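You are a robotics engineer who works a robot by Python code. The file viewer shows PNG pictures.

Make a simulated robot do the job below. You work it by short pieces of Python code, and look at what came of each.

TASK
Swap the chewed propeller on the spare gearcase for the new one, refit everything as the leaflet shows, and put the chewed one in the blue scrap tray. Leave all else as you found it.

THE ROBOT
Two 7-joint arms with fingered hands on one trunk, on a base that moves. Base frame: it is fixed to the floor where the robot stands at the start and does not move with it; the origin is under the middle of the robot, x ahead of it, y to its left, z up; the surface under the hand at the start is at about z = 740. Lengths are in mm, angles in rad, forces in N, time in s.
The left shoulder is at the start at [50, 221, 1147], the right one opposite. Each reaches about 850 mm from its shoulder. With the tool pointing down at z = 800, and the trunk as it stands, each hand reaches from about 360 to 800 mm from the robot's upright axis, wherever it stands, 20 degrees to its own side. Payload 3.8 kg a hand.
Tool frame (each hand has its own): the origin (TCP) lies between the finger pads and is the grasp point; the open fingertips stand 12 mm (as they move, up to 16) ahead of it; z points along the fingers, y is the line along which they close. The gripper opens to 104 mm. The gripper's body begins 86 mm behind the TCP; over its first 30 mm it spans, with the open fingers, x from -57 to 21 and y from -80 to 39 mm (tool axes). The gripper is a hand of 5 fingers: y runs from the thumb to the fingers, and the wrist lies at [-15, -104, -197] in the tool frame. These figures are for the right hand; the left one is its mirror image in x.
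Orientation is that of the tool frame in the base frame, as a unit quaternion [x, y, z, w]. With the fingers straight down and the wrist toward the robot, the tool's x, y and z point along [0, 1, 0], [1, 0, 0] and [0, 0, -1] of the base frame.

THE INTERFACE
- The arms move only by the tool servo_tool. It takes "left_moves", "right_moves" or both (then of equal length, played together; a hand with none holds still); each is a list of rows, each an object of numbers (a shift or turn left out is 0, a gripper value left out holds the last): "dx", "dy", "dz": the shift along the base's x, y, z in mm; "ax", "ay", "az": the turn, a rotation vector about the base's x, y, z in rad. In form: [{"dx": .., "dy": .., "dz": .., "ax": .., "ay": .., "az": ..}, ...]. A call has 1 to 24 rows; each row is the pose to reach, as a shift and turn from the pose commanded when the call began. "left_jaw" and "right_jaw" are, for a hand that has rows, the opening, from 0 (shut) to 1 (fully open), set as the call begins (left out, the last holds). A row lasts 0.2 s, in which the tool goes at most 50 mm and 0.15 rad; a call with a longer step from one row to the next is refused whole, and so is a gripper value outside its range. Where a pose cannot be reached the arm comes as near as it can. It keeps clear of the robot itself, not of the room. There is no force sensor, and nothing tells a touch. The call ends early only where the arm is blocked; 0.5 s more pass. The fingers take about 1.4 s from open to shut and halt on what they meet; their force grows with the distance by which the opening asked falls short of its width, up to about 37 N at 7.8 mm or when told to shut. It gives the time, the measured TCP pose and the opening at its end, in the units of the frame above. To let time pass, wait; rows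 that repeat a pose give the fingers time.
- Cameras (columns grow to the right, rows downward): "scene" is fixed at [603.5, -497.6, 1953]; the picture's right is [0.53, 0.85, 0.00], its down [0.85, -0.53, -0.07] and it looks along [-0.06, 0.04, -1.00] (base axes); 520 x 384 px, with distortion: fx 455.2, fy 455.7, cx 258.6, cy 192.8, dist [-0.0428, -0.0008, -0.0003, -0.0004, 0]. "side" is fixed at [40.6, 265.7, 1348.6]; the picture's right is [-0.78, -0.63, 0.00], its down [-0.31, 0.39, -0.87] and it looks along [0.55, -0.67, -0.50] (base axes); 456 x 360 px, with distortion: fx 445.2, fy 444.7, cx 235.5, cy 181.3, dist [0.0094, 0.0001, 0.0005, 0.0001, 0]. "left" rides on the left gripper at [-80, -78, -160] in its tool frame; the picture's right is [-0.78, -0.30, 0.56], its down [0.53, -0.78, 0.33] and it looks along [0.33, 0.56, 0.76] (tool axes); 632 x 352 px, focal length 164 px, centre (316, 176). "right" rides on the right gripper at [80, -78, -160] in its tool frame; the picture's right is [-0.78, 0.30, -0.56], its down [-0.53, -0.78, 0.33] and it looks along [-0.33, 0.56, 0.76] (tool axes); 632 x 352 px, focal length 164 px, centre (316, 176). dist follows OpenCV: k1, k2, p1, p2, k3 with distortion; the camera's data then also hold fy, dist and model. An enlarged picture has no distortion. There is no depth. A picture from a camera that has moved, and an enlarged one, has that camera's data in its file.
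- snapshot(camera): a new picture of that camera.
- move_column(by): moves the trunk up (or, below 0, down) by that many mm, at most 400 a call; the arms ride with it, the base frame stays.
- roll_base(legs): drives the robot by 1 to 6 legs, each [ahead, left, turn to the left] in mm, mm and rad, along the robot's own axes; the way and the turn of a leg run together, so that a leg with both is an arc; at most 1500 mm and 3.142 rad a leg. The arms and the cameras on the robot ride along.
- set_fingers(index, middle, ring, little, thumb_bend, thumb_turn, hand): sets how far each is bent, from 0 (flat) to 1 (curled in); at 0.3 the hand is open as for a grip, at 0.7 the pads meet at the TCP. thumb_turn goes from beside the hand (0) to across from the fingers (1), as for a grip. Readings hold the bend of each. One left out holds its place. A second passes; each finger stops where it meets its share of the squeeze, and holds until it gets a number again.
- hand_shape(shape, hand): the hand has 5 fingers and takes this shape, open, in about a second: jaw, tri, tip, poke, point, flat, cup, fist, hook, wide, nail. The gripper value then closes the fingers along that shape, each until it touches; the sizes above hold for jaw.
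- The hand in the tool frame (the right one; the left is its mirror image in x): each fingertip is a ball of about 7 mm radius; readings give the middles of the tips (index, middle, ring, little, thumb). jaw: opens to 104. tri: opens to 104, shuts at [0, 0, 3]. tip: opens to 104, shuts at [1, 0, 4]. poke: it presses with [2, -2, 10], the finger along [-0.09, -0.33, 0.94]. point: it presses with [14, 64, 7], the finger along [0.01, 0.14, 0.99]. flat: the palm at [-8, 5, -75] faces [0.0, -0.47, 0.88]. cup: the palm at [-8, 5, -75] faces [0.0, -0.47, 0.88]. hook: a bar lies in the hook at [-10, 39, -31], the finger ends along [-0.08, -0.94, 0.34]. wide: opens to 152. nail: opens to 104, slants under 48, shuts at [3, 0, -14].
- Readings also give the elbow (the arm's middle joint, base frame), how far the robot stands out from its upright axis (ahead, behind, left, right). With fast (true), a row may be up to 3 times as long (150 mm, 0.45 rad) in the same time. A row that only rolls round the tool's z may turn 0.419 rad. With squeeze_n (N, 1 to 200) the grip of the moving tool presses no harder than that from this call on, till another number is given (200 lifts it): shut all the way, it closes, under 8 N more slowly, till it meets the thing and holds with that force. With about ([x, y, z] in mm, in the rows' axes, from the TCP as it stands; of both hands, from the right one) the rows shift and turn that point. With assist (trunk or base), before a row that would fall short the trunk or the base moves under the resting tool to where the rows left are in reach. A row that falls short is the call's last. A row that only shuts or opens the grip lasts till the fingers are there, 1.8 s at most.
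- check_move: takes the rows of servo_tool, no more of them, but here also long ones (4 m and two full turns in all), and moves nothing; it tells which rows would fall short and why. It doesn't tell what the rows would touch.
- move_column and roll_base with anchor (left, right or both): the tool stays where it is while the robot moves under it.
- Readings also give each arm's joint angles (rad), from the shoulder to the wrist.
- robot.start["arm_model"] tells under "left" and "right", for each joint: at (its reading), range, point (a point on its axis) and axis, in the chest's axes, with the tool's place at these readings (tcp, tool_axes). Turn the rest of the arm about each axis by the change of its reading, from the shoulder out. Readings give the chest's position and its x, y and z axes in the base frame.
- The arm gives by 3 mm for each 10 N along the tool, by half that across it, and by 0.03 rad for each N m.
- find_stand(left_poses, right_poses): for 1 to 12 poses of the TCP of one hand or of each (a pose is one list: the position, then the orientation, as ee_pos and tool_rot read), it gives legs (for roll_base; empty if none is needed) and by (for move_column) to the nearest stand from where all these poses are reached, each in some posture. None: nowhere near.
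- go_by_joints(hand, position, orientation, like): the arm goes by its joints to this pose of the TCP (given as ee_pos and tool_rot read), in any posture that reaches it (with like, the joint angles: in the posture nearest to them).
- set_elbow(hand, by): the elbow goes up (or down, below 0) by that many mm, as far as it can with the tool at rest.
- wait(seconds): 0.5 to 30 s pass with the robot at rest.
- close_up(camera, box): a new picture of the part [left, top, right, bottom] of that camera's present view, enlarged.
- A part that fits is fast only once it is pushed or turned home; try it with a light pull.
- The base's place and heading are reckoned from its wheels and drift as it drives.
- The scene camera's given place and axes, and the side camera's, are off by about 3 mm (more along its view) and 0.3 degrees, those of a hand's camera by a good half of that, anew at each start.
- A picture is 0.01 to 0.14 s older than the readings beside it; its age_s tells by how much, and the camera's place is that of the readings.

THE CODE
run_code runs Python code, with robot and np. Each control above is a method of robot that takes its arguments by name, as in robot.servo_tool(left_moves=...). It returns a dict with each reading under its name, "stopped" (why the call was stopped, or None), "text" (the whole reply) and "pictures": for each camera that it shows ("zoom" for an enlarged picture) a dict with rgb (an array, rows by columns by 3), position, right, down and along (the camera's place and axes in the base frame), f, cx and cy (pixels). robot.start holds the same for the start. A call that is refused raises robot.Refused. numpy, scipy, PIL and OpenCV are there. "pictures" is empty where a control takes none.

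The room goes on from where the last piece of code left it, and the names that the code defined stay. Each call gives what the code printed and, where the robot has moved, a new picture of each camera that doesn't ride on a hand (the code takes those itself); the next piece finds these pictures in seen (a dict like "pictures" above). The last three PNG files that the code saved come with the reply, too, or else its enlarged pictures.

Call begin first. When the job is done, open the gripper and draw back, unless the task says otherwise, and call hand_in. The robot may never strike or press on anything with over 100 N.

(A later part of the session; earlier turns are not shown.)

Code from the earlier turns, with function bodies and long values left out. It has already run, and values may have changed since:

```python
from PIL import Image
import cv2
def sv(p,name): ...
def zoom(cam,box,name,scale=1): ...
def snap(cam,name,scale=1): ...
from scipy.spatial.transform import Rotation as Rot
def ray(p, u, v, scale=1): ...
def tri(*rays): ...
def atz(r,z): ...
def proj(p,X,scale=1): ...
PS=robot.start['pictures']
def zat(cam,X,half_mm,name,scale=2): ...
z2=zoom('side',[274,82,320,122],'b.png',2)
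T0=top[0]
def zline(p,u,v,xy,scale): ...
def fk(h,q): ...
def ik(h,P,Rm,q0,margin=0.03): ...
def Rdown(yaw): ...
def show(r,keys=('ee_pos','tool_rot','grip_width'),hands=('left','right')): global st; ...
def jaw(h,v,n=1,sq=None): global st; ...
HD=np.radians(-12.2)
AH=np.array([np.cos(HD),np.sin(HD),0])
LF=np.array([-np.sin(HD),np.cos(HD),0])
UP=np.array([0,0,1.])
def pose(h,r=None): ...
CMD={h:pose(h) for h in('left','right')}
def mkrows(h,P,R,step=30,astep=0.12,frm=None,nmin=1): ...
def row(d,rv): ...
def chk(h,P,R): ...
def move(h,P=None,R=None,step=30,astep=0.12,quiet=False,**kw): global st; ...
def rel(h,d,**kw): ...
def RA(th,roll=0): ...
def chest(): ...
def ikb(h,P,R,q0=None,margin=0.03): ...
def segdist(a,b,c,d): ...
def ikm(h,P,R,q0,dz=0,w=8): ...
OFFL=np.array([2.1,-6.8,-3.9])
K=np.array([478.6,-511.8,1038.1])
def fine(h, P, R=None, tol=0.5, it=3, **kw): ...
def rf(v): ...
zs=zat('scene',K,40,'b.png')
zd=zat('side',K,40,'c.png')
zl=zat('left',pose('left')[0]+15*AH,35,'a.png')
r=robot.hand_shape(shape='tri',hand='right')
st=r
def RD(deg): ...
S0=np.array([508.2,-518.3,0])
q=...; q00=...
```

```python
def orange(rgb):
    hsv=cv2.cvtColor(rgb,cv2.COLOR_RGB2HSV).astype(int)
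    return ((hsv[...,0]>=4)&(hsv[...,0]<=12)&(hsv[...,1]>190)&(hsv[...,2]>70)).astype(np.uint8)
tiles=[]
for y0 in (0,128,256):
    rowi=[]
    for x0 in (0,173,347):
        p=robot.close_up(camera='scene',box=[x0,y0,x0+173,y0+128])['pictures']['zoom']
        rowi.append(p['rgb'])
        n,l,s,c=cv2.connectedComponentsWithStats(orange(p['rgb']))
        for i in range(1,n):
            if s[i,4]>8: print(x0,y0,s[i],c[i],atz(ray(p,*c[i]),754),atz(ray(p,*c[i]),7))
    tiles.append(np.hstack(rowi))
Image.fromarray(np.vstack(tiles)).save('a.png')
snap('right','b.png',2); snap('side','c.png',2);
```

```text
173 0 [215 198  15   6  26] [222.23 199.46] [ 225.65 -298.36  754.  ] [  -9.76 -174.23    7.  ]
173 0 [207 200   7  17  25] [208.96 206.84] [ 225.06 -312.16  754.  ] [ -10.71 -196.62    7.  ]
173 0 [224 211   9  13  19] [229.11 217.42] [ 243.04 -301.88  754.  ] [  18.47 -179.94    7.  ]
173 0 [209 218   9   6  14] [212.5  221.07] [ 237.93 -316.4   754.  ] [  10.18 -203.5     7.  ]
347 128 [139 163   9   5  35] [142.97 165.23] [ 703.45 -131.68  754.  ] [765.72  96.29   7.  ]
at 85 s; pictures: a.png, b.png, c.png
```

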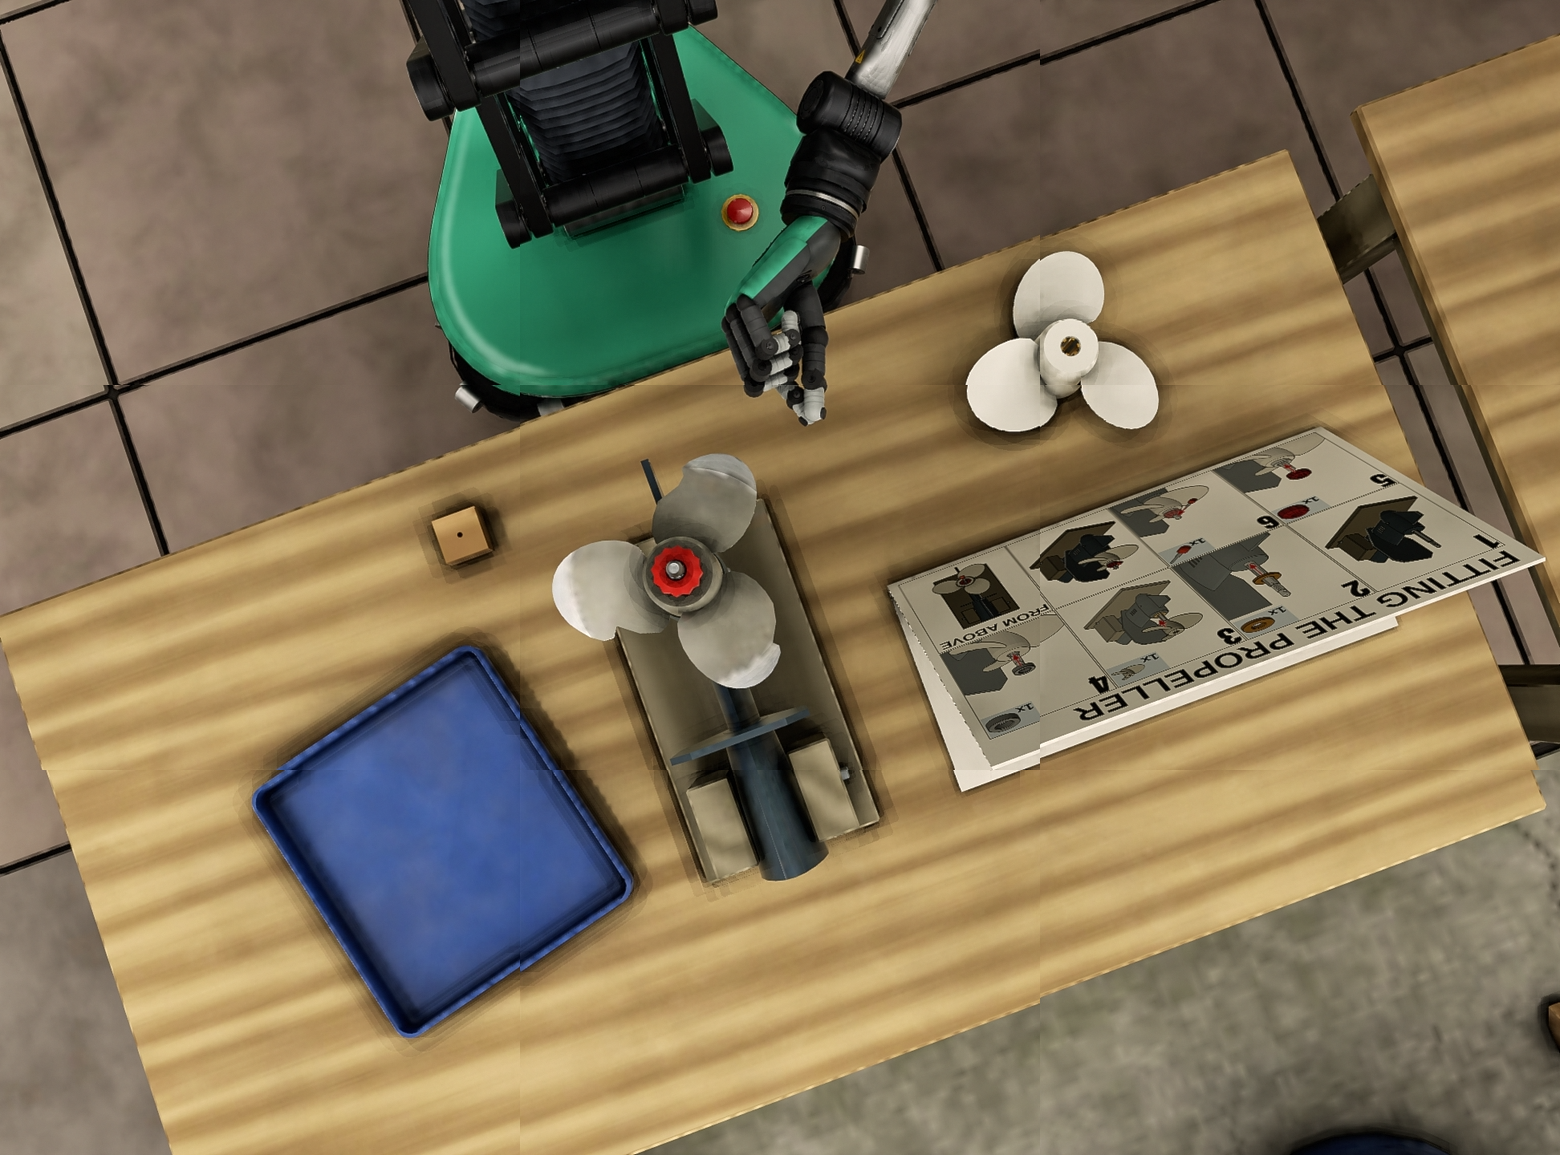

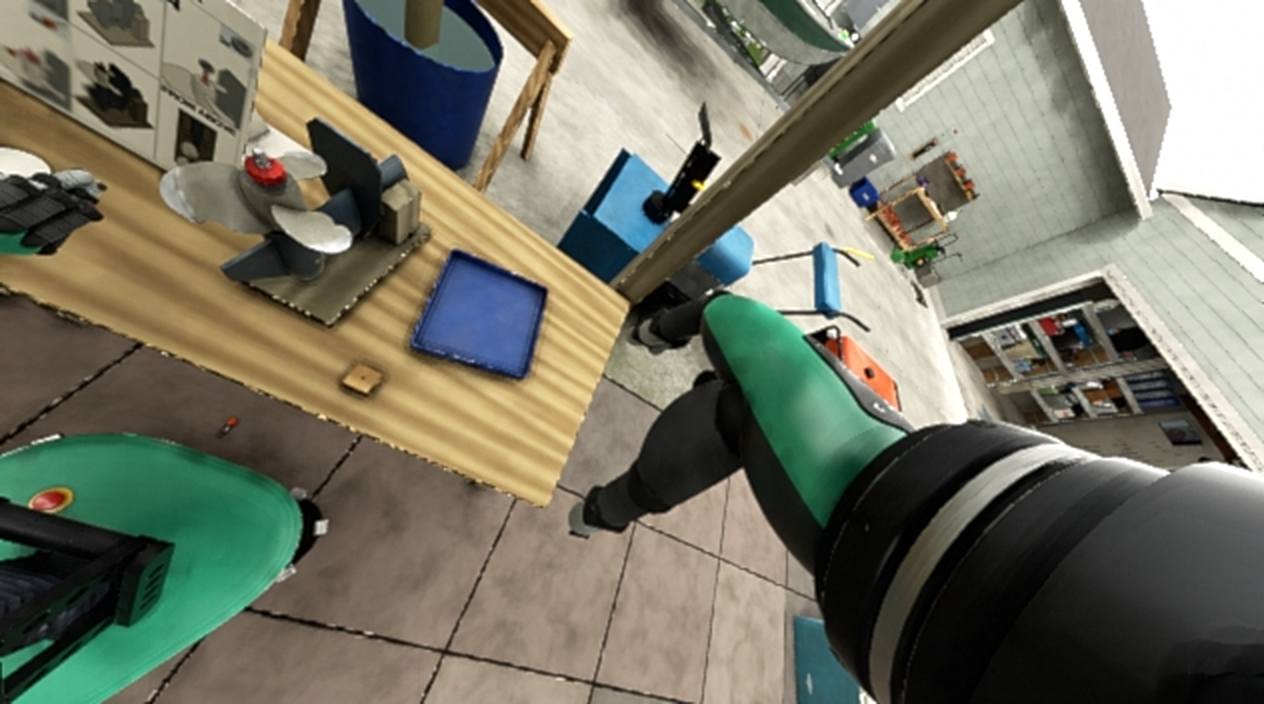

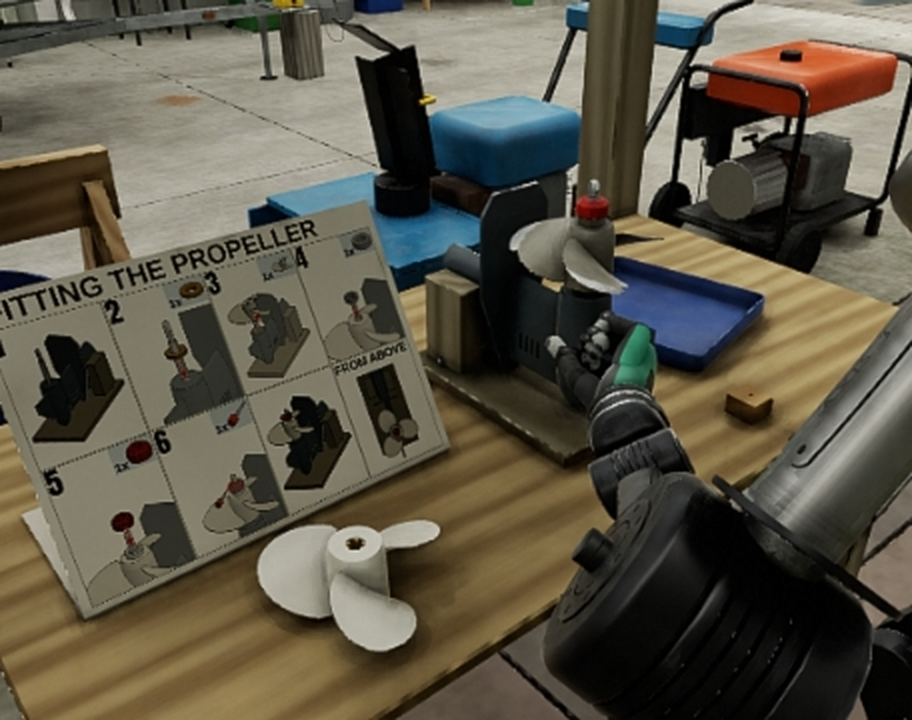

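```python
zr=zoom('right',[95,197,135,227],'a.png',2)
m=orange(zr['rgb']); n,l,s,c=cv2.connectedComponentsWithStats(m)
i=1+np.argmax(s[1:,4]); PF=atz(ray(zr,*c[i]),7); print(s[i],PF, rf(PF-np.array([-19.8,-358.7,0])))
r=robot.wait(seconds=0.5); st=r; print(r['text'])
for z in (10,40,80,120):
    for nm,R in (('down',RD(0)),('tilt',RD(0)@Rot.from_rotvec([0.5,0,0]).as_matrix())):
        q=Rot.from_matrix(R).as_quat()
        try: res=robot.find_stand(right_poses=[[float(PF[0]),float(PF[1]),z]+[float(x) for x in q]]); print(z,nm,res['text'] if isinstance(res,dict) else res)
        except Exception as ex: print(z,nm,ex)
```

```text
[ 304  145   56   36 1358] [ 311.65 -315.34    7.  ] [314.8  112.43   7.  ]
t: 87.7
left_ee_pos: [449.3, -379.4, 924.9]
left_tool_rot: [0.703, -0.073, 0.703, 0.074]
left_grip_width: 0.0
left_shape: tip
left_bend: [0.7, 0.93, 0.95, 0.96, 0.7, 1.0]
left_fingertips: [[-2.5, 0.8, 2.8], [9.1, -4.3, -47.9], [24.8, -6.4, -55.1], [37.1, -8.2, -61.7], [7.6, -4.0, 3.5]]
left_joint angles: [0.161, 0.742, -0.998, 1.714, -2.035, -0.443, 1.059]
left_elbow: [128.5, 16.1, 1087.5]
right_ee_pos: [239.3, -889.5, 1338.5]
right_tool_rot: [0.778, 0.628, 0.0, -0.001]
right_grip_width: 96.5
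right_shape: tri
right_bend: [0.31, 0.3, 0.95, 0.96, 0.35, 0.97]
right_fingertips: [[7.9, 56.1, 4.1], [-9.3, 59.2, 4.1], [-25.1, -8.0, -54.9], [-37.1, -7.9, -60.7], [0.3, -59.1, 1.0]]
right_joint angles: [0.51, 1.319, 0.403, 1.855, 1.395, -1.873, 0.19]
right_elbow: [-61.3, -870.6, 1270.5]
trunk travel left (down, up): [-384.0, 72.0]
robot x, y, heading: [-19.8, -358.7, -0.215]
stands out: [478.0, 331.0, 479.0, 571.0]
chest position: [-46.6, -355.6, 1313.5]
chest axes: [[0.9772, -0.2118, -0.0151], [0.2119, 0.9773, 0.0001], [0.0147, -0.0033, 0.9999]]
10 down legs: None
by: None
10 tilt legs: None
by: None
40 down legs: None
by: None
40 tilt legs: None
by: None
80 down legs: None
by: None
80 tilt legs: None
by: None
120 down legs: None
by: None
120 tilt legs: None
by: None
at 89 s; pictures: scene, side, a.png
```

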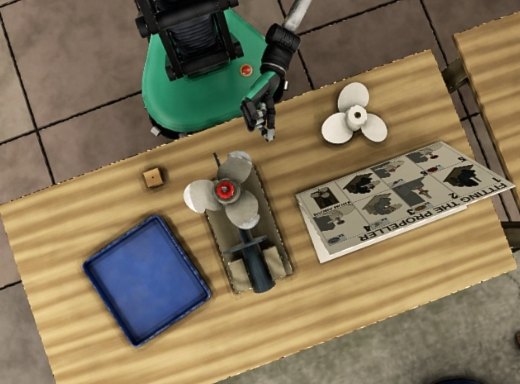

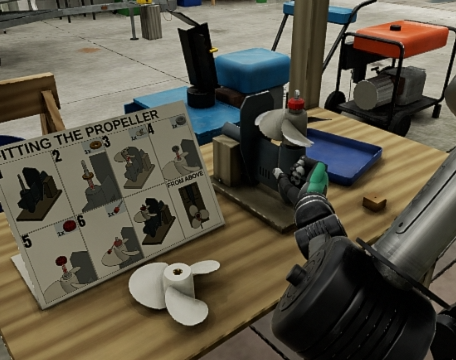

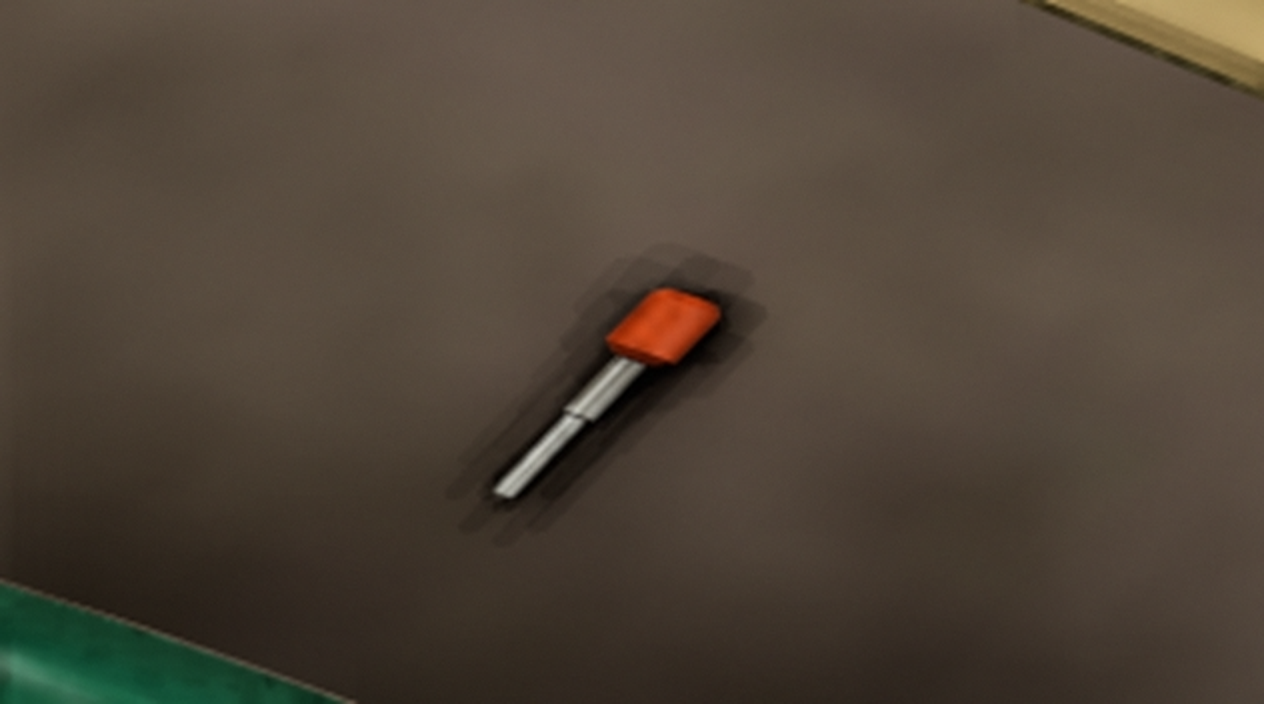

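```python
a=atz(ray(zr,693,297,2),7); b=atz(ray(zr,503,496,2),2); print(a,b,np.linalg.norm(a-b))
def fs(h,P,R):
    q=Rot.from_matrix(R).as_quat()
    res=robot.find_stand(**{h+'_poses':[[float(x) for x in P]+[float(x) for x in q]]})
    return res['legs'],res['by']
w=np.array([-15,-104,-197.]); print(np.linalg.norm(w), np.degrees(np.arctan2(104,197)))
for z in (400,300,250,200,150,100):
    for tilt in (0,-0.485):
        R=RD(0)@Rot.from_rotvec([tilt,0,0]).as_matrix()
        print(z,tilt,(R@w).round(),fs('right',[PF[0],PF[1],z],R))
```

```text
[ 319.74 -316.8     7.  ] [ 266.49 -307.58    2.  ] 54.273931919019084
223.27113561766106 27.830414842488903
400 0 [-105.    7.  197.] ([[-75.0, 75.0, 0.0]], -300.0)
400 -0.485 [-183.   24.  126.] ([[-150.0, 225.0, 0.0]], -300.0)
300 0 [-105.    7.  197.] ([[0.0, 225.0, 0.0]], -300.0)
300 -0.485 [-183.   24.  126.] ([[-75.0, 300.0, 0.0]], -300.0)
250 0 [-105.    7.  197.] ([[0.0, 300.0, 0.0]], -300.0)
250 -0.485 [-183.   24.  126.] (None, None)
200 0 [-105.    7.  197.] ([[75.0, 375.0, 0.0]], -300.0)
200 -0.485 [-183.   24.  126.] (None, None)
150 0 [-105.    7.  197.] (None, None)
150 -0.485 [-183.   24.  126.] (None, None)
100 0 [-105.    7.  197.] (None, None)
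100 -0.485 [-183.   24.  126.] (None, None)
at 91 s; pictures: scene, side
```

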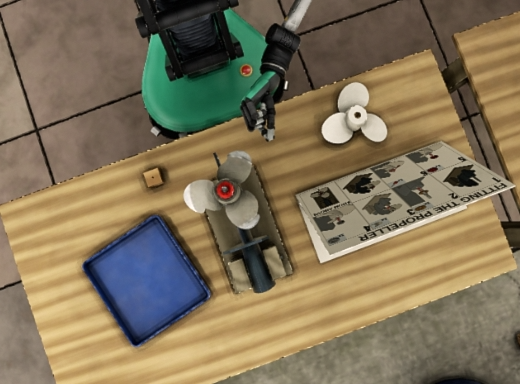

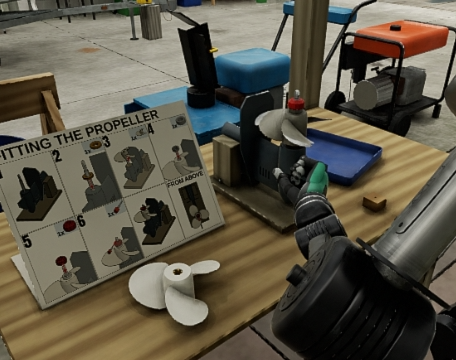

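```python
PINF=(a.copy(),b.copy())
r=robot.hand_shape(shape='tri',hand='left'); st=r
rel('left',-40*AH+60*LF+20*UP,step=25)
OFFR=OFFL.copy()
P=S0+OFFR+np.array([0,0,1130.])
d,rv,n=mkrows('right',P,RD(0)); print(robot.check_move(right_moves=[row(d*i/n,rv*i/n) for i in range(1,n+1)])['text'])
move('right',P+[0,0,60],RD(0))
move('right',P,RD(0))
r=jaw('right',0.52,sq=20)
print(st['text'])
zr=zat('right',T0+OFFR,60,'a.png')
zd=zat('side',T0+[0,0,30],80,'c.png')
zs=zat('scene',T0+[0,0,30],80,'b.png')
```

```text
left t=95.5 pos [ 419.7 -312.4  945.7] err [-3.13 -1.72  1.56] roterr [0.03 0.24 0.03] w 96.7
every row is in reach
right fingertips at the last pose, as now bent (base frame): [[568.0, -529.0, 1122.0], [566.0, -546.0, 1122.0], [498.0, -548.0, 1181.0], [495.0, -560.0, 1187.0], [453.0, -513.0, 1125.0]]
right t=99.8 pos [ 511.2 -523.8 1185. ] err [ 0.9  1.3 -1.1] roterr [0.02 0.16 0.02] w 96.5
right t=101.4 pos [ 512.8 -526.  1126.6] err [ 2.5 -0.9  0.5] roterr [0.09 0.07 0.02] w 96.5
t: 103.0
left_ee_pos: [420.0, -312.7, 945.9]
left_tool_rot: [0.704, -0.074, 0.702, 0.074]
left_grip_width: 96.7
left_shape: tri
left_bend: [0.31, 0.3, 0.95, 0.96, 0.34, 0.97]
left_fingertips: [[-9.3, 56.9, 3.2], [9.2, 58.8, 4.0], [24.8, -6.4, -55.1], [37.1, -8.2, -61.7], [0.4, -60.1, 1.0]]
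left_joint angles: [0.054, 0.997, -0.979, 1.895, -2.018, -0.545, 1.114]
left_elbow: [112.5, 74.8, 1134.1]
right_ee_pos: [512.8, -525.9, 1126.6]
right_tool_rot: [0.778, 0.628, 0.0, -0.001]
right_grip_width: 52.5
right_shape: tri
right_bend: [0.49, 0.49, 0.95, 0.96, 0.5, 1.0]
right_fingertips: [[9.0, 34.4, 3.9], [-9.0, 34.1, 3.4], [-25.5, -6.8, -56.7], [-36.7, -7.9, -62.0], [-0.4, -33.5, 2.5]]
right_joint angles: [1.129, 0.398, -0.969, 1.644, 0.607, -1.602, 0.906]
right_elbow: [178.1, -723.6, 1203.9]
right joints allow a turn about the tool's z of: [1.745, -2.094]
trunk travel left (down, up): [-384.0, 72.0]
robot x, y, heading: [-19.8, -358.7, -0.215]
stands out: [625.0, 331.0, 530.0, 388.0]
chest position: [-45.7, -354.5, 1312.8]
chest axes: [[0.9772, -0.2118, -0.0156], [0.2119, 0.9773, -0.0001], [0.0153, -0.0033, 0.9999]]
at 105 s; pictures: scene, side, a.png, c.png, b.png
```

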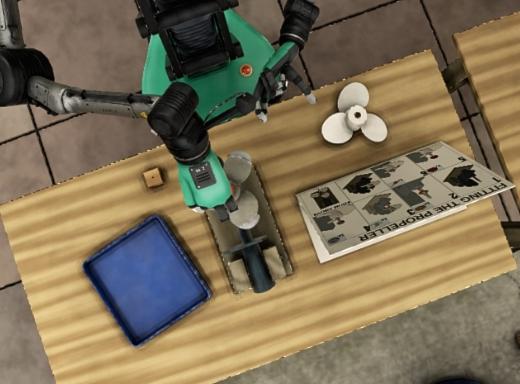

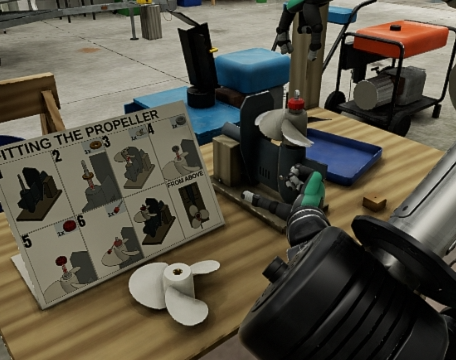

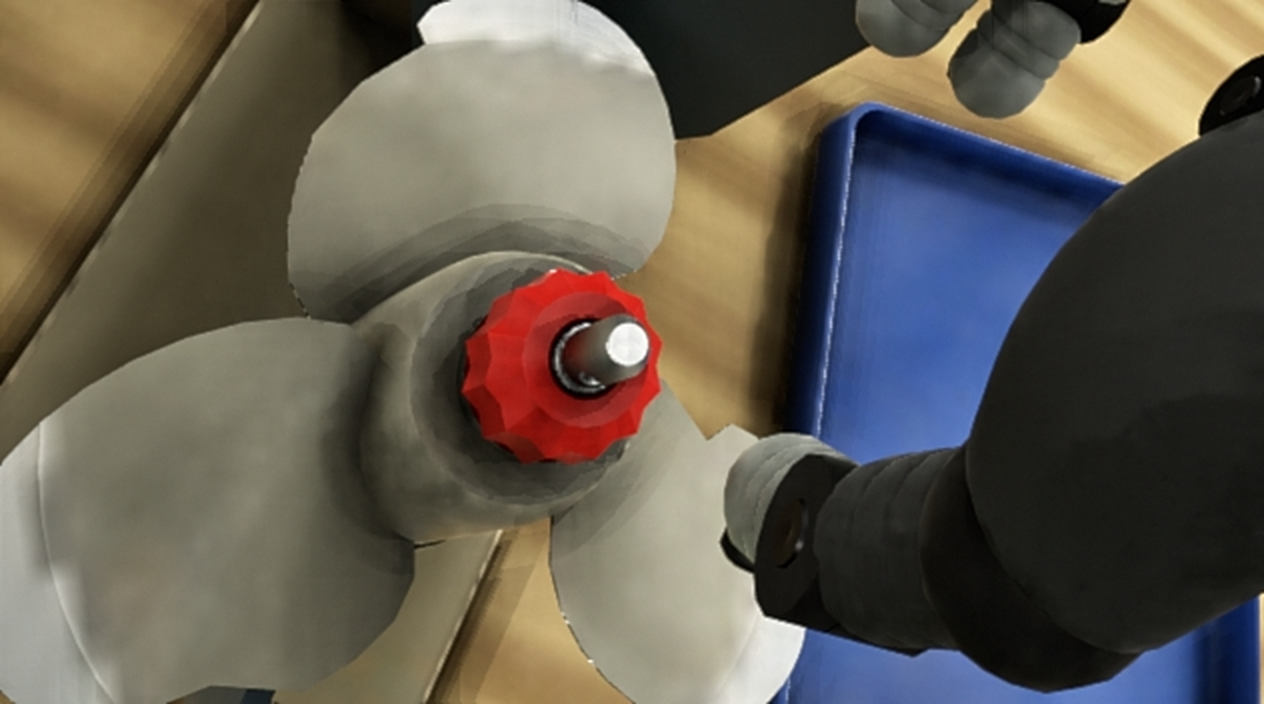

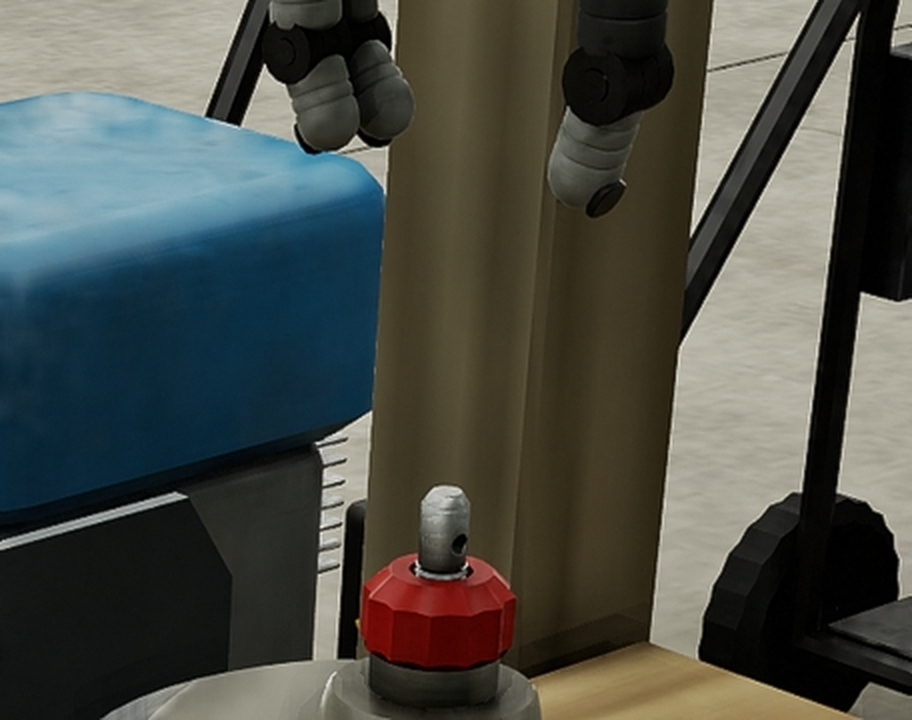

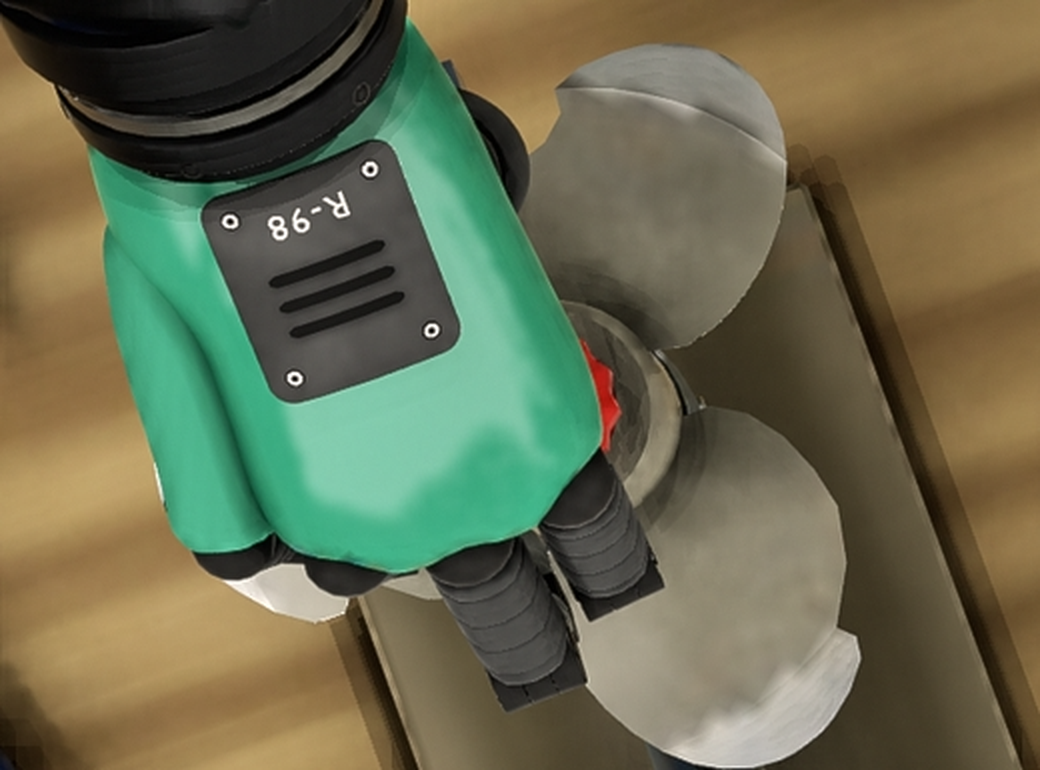

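```python
p,Rm=pose('right'); ft=np.array(st['right_fingertips'])
print('shaft by right cam',atz(ray(zr,627,342,2),T0[2]+OFFL[2])-T0)
for i,uv,uv2 in [(0,(329,121),(903,7)),(1,(384,110),(998,67)),(4,(580,176),(780,490))]:
    X=p+Rm@ft[i]; o,d=ray(zd,*uv,2); v=X-o; e=v-d*(v@d)
    print(i,'odo-cam perp',e,'along right',e@PS['side']['right'],'| handcam pred',proj(zr,X,2),'seen',uv2)
print('OFFL along right',OFFL@PS['side']['right'], OFFL-d*(OFFL@d))
```

```text
shaft by right cam [ 4.17 -5.27 -3.9 ]
0 odo-cam perp [-0.67 -0.18 -0.9 ] along right 0.6346300165491562 | handcam pred [907.46  12.97] seen (903, 7)
1 odo-cam perp [-1.25 -0.72 -0.21] along right 1.423349000439041 | handcam pred [1005.39   78.3 ] seen (998, 67)
4 odo-cam perp [-1.38 -1.    0.77] along right 1.7031117115507455 | handcam pred [801.62 507.91] seen (780, 490)
OFFL along right 2.6413100000000003 [-1.56 -0.29 -2.03]
at 105 s; pictures: none, as the robot has not moved
```

```python
OFFR=np.array([3.0,-5.5,-2.2])
def SP(z): return S0+OFFR+np.array([0,0,z])
move('right',SP(1100),RD(-45))
move('right',SP(1050),RD(-45),step=15)
move('right',SP(1022),RD(-45),step=7)
print(st['right_joint angles'],st['right_elbow'],st['right_fingertips'])
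zr=zat('right',SP(1020),45,'a.png')
zd=zat('side',S0+[0,0,1025],45,'c.png')
```

```text
right t=108.6 pos [ 510.4 -523.9 1097.5] err [-0.8 -0.1 -0.3] roterr [ 0.03 -0.11 -0.28] w 53.7
right t=110.0 pos [ 510.3 -523.3 1048.6] err [-0.9  0.5  0.8] roterr [ 0.22  0.06 -0.06] w 53.7
right t=111.2 pos [ 512.  -524.2 1020.6] err [ 0.8 -0.4  0.8] roterr [ 0.22  0.06 -0.06] w 53.7
[1.127, 0.197, -1.22, 1.339, 0.428, -1.813, 1.695] [200.4, -666.0, 1192.3] [[9.0, 34.4, 3.9], [-9.0, 34.1, 3.4], [-24.9, -7.0, -55.6], [-35.6, -8.3, -62.1], [0.4, -35.0, 2.8]]
at 112 s; pictures: scene, side, a.png, c.png
```

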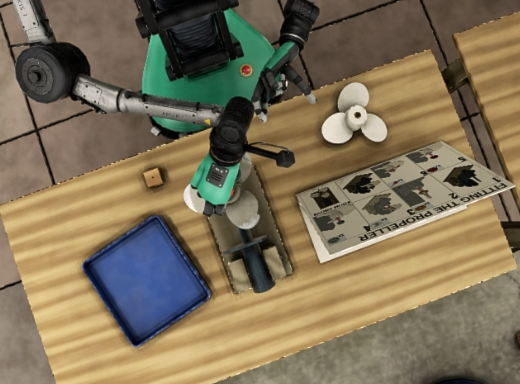

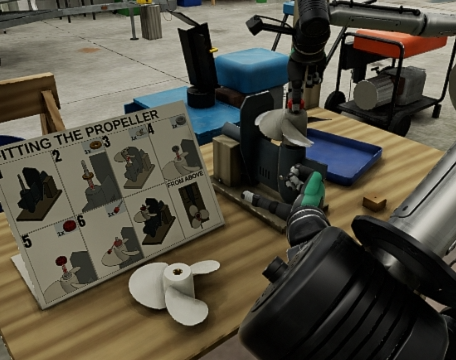

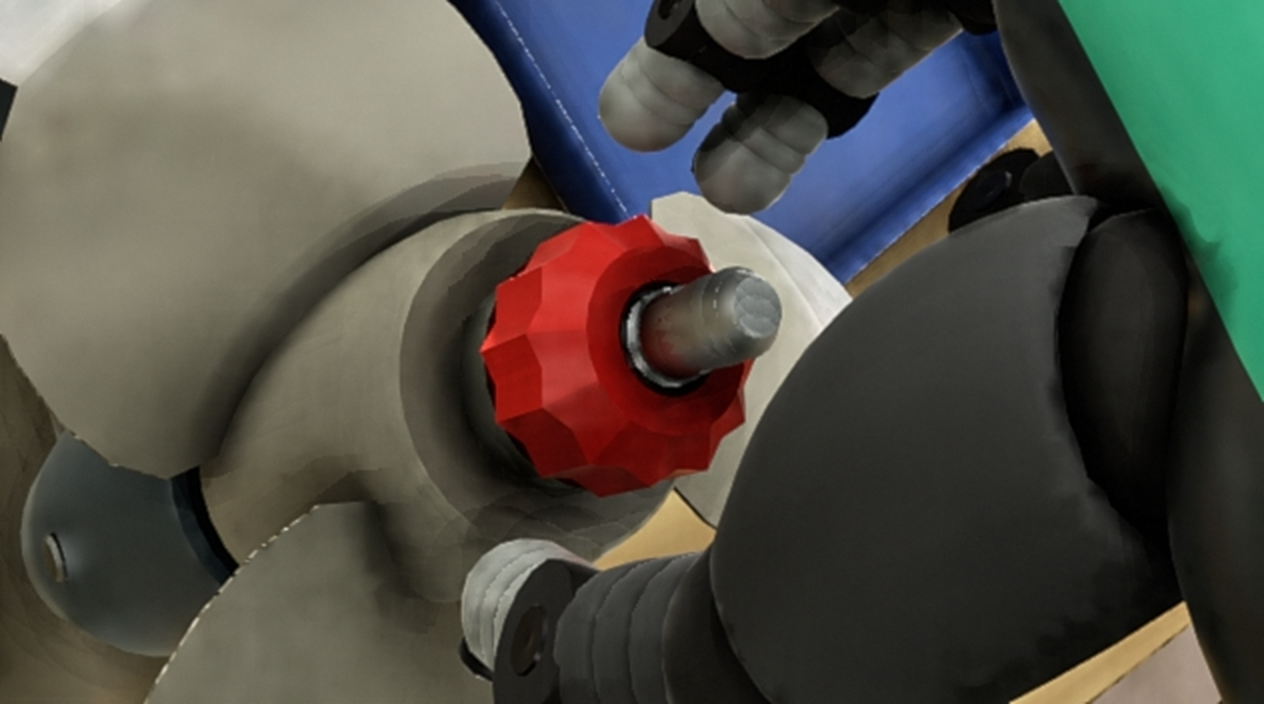

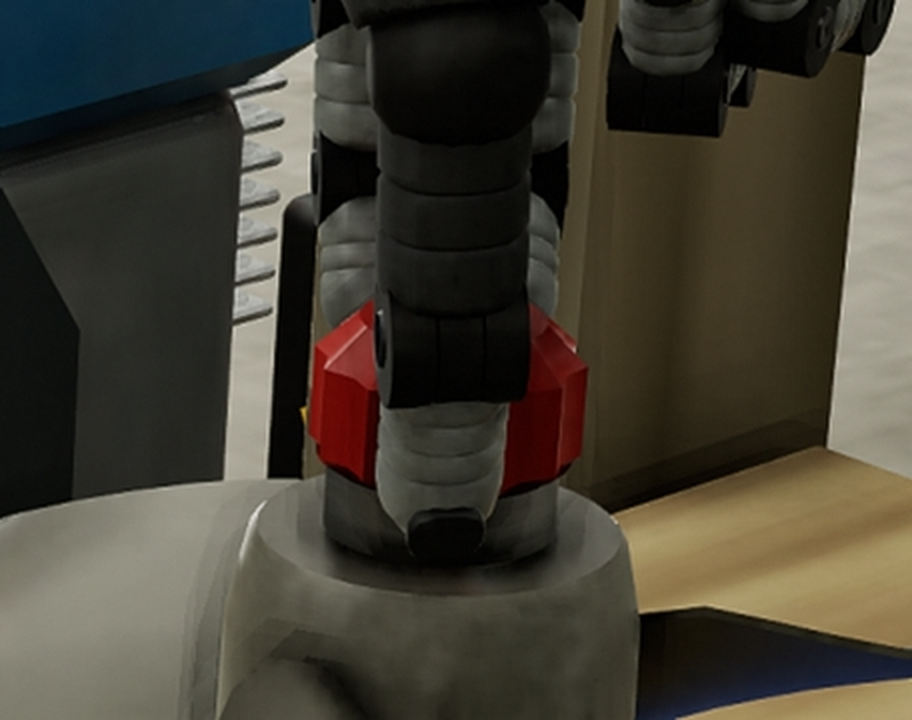

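```python
def tips(h): 
    f=st[h+'_fingertips']; return (st[h+'_grip_width'],f[0],f[1],f[4])
r=jaw('right',0.0,sq=20); print(tips('right'),r['right_ee_pos'])
zr=zat('right',SP(1020),45,'a.png')
move('right',SP(1022.3),RD(0),astep=0.1)
print(tips('right'))
zr=zat('right',SP(1020),45,'b.png')
zd=zat('side',S0+[0,0,1015],60,'c.png')
```

```text
(26.7, [9.5, 18.0, 2.6], [-9.1, 19.7, 3.5], [0.8, -21.7, 2.9]) [512.2, -524.1, 1020.4]
right t=119.5 pos [ 511.3 -523.6 1020.5] err [0.1 0.2 0.4] roterr [ 0.07 -0.09  0.11] w 22.4
(22.4, [8.8, 17.4, 3.8], [-9.1, 19.7, 3.5], [-5.1, -21.8, 3.2])
at 120 s; pictures: scene, side, a.png, b.png, c.png
```

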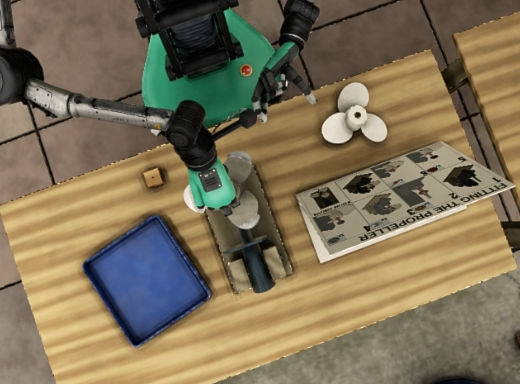

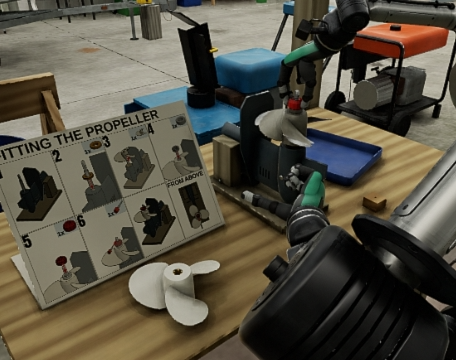

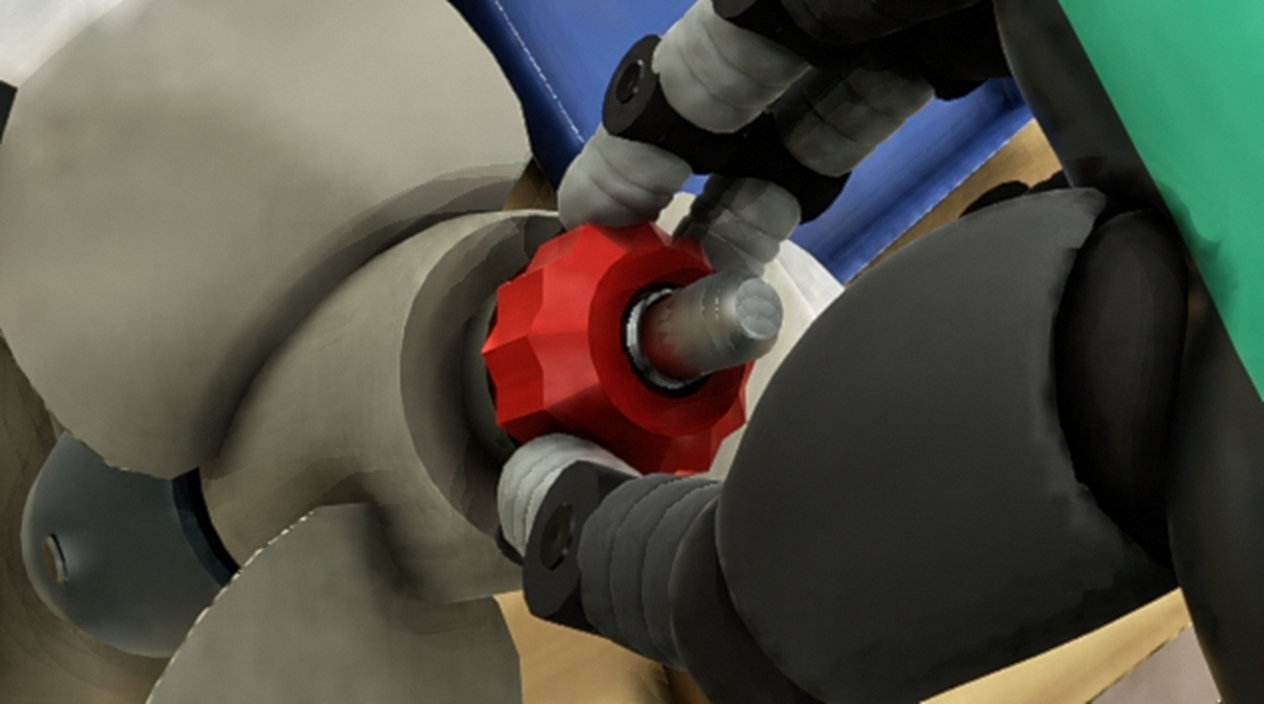

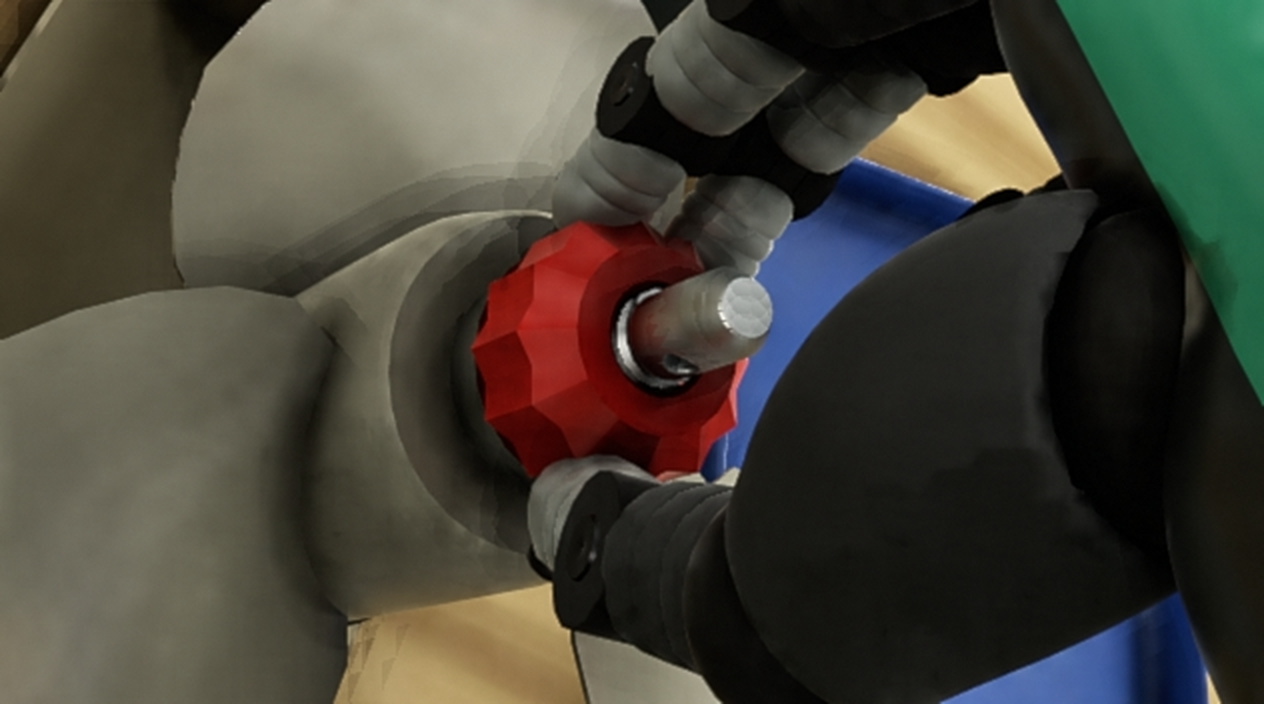

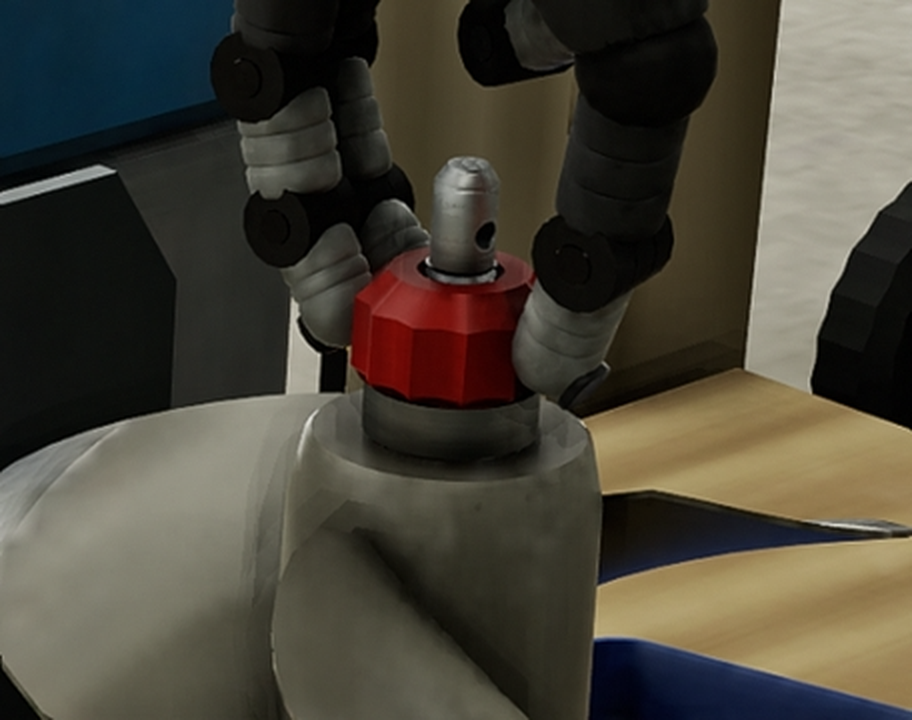

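```python
move('right',SP(1022.8),RD(75),astep=0.12,squeeze_n=12)
print(tips('right'),st['right_joint angles'])
r=jaw('right',0.48); print(tips('right'))
move('right',SP(1022.8),RD(0),astep=0.15)
NUT_TURN=120
zd=zoom('side',[274,82,320,122],'c.png',2)
zr=zat('right',SP(1020),45,'b.png')
```

```text
right t=125.4 pos [ 511.6 -524.1 1021.2] err [ 0.4 -0.3  0.6] roterr [ 0.    0.   -0.23] w 25.5
(25.5, [7.7, 19.4, 3.7], [-7.8, 18.8, 3.5], [0.1, -21.6, 3.6]) [1.15, 0.476, -1.147, 1.229, 1.553, -1.122, -0.733]
(50.1, [8.7, 31.0, 3.3], [-8.5, 31.4, 4.5], [0.2, -32.7, 3.2])
right t=129.6 pos [ 510.1 -524.8 1020.3] err [-1.1 -1.  -0.3] roterr [ 0.16 -0.02  0.02] w 50.1
at 130 s; pictures: scene, side, c.png, b.png
```

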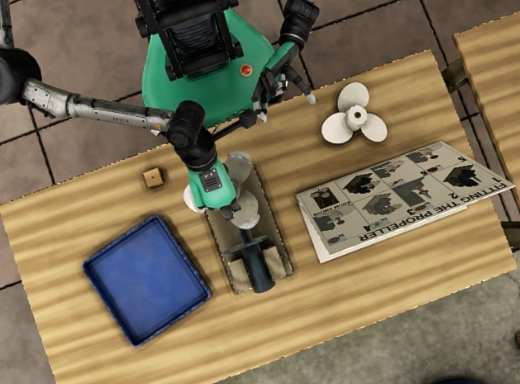

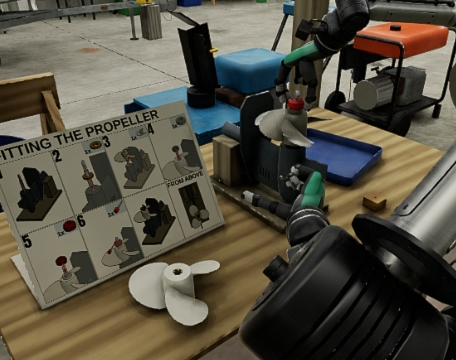

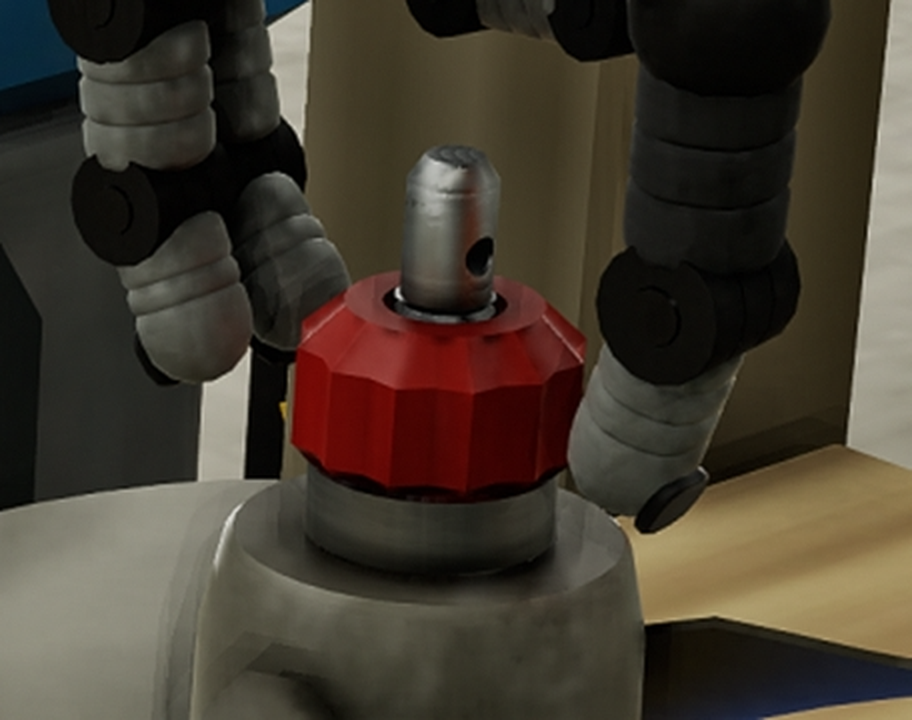

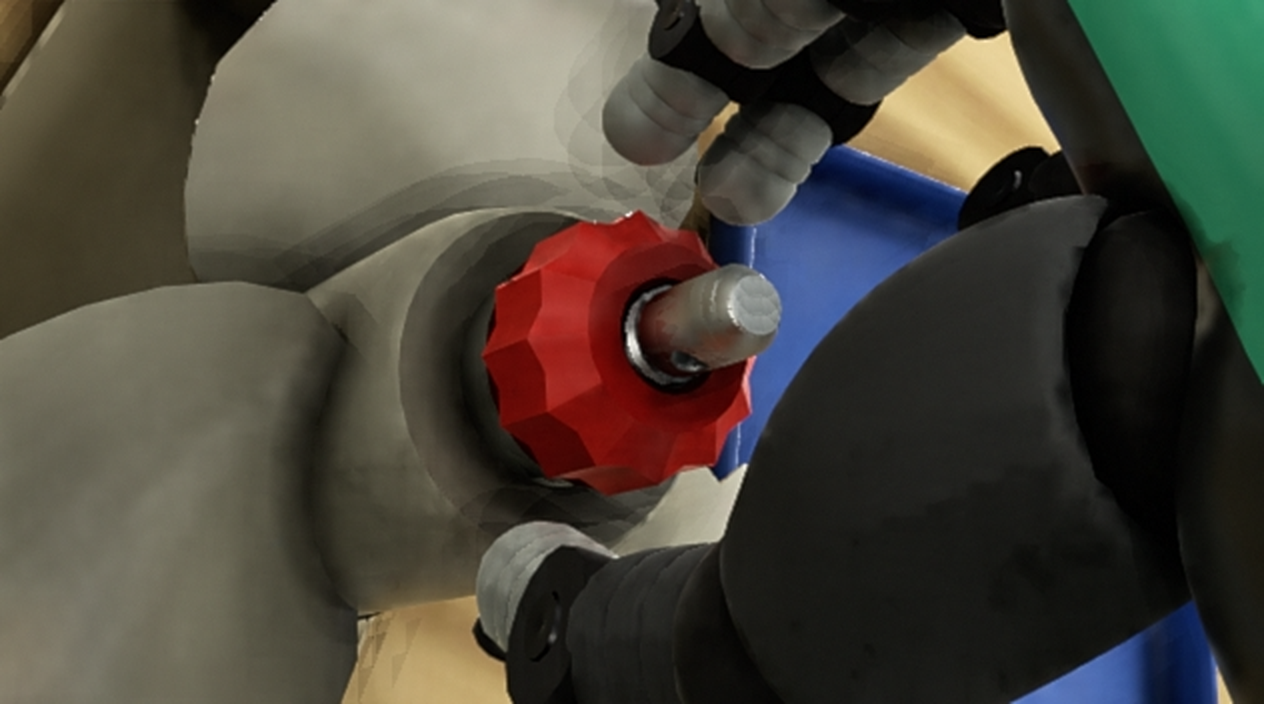

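```python
def redmask(rgb):
    r=rgb.astype(int); return ((r[...,0]>1.9*r[...,1]+8)&(r[...,0]>1.9*r[...,2]+8)&(r[...,0]>35)).astype(np.uint8)
def nutz(p):
    m=redmask(p['rgb']); c=proj(p,S0+[0,0,1020]); u=int(round(c[0]))
    sub=m[:,u-22:u+14]; rows=np.where(sub.mean(1)>0.5)[0]
    return rows.max()
NB0=nutz(z2); print(NB0,nutz(zd))
MMV=0.2336/np.cos(np.radians(19.5))
def nut_rise(name='c.png'):
    global zd
    zd=zoom('side',[274,82,320,122],name,2); return (NB0-nutz(zd))*MMV
def unstroke(h0,y0=-60,y1=85,sq=12,pitch=2.6):
    global NUT_TURN
    move('right',SP(1022+h0),RD(y0),astep=0.15,quiet=True)
    if st['stopped']: return
    jaw('right',0.0,sq=sq); a=tips('right')
    move('right',SP(1022+h0+pitch*(y1-y0)/360),RD(y1),astep=0.14,quiet=True); b=tips('right'); pe=pose('right')[0]-CMD['right'][0]
    if st['stopped']: return
    NUT_TURN+=y1-y0
    jaw('right',0.48)
    move('right',None,RD(0),astep=0.15,quiet=True)
    h=nut_rise(); print(NUT_TURN,'rise %.2f'%h,a,b,pe); return h
h=nut_rise(); print(h)
for i in range(2):
    h=unstroke(h)
    if h is None: break
```

```text
245 242
0.7434427686691659
265 rise 1.24 (25.2, [9.1, 19.1, 4.6], [-9.1, 19.8, 4.2], [0.5, -22.0, 2.8]) (24.2, [9.3, 17.8, 4.5], [-7.0, 18.5, 3.9], [0.9, -22.1, 3.0]) [0.7  0.3  0.41]
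410 rise 1.98 (26.3, [8.9, 18.9, 4.0], [-8.7, 19.3, 4.3], [-0.1, -22.0, 2.4]) (25.3, [8.8, 17.7, 3.7], [-9.3, 18.2, 3.8], [-0.1, -22.0, 2.4]) [-0.8   0.5  -0.89]
at 160 s; pictures: scene, side, c.png
```

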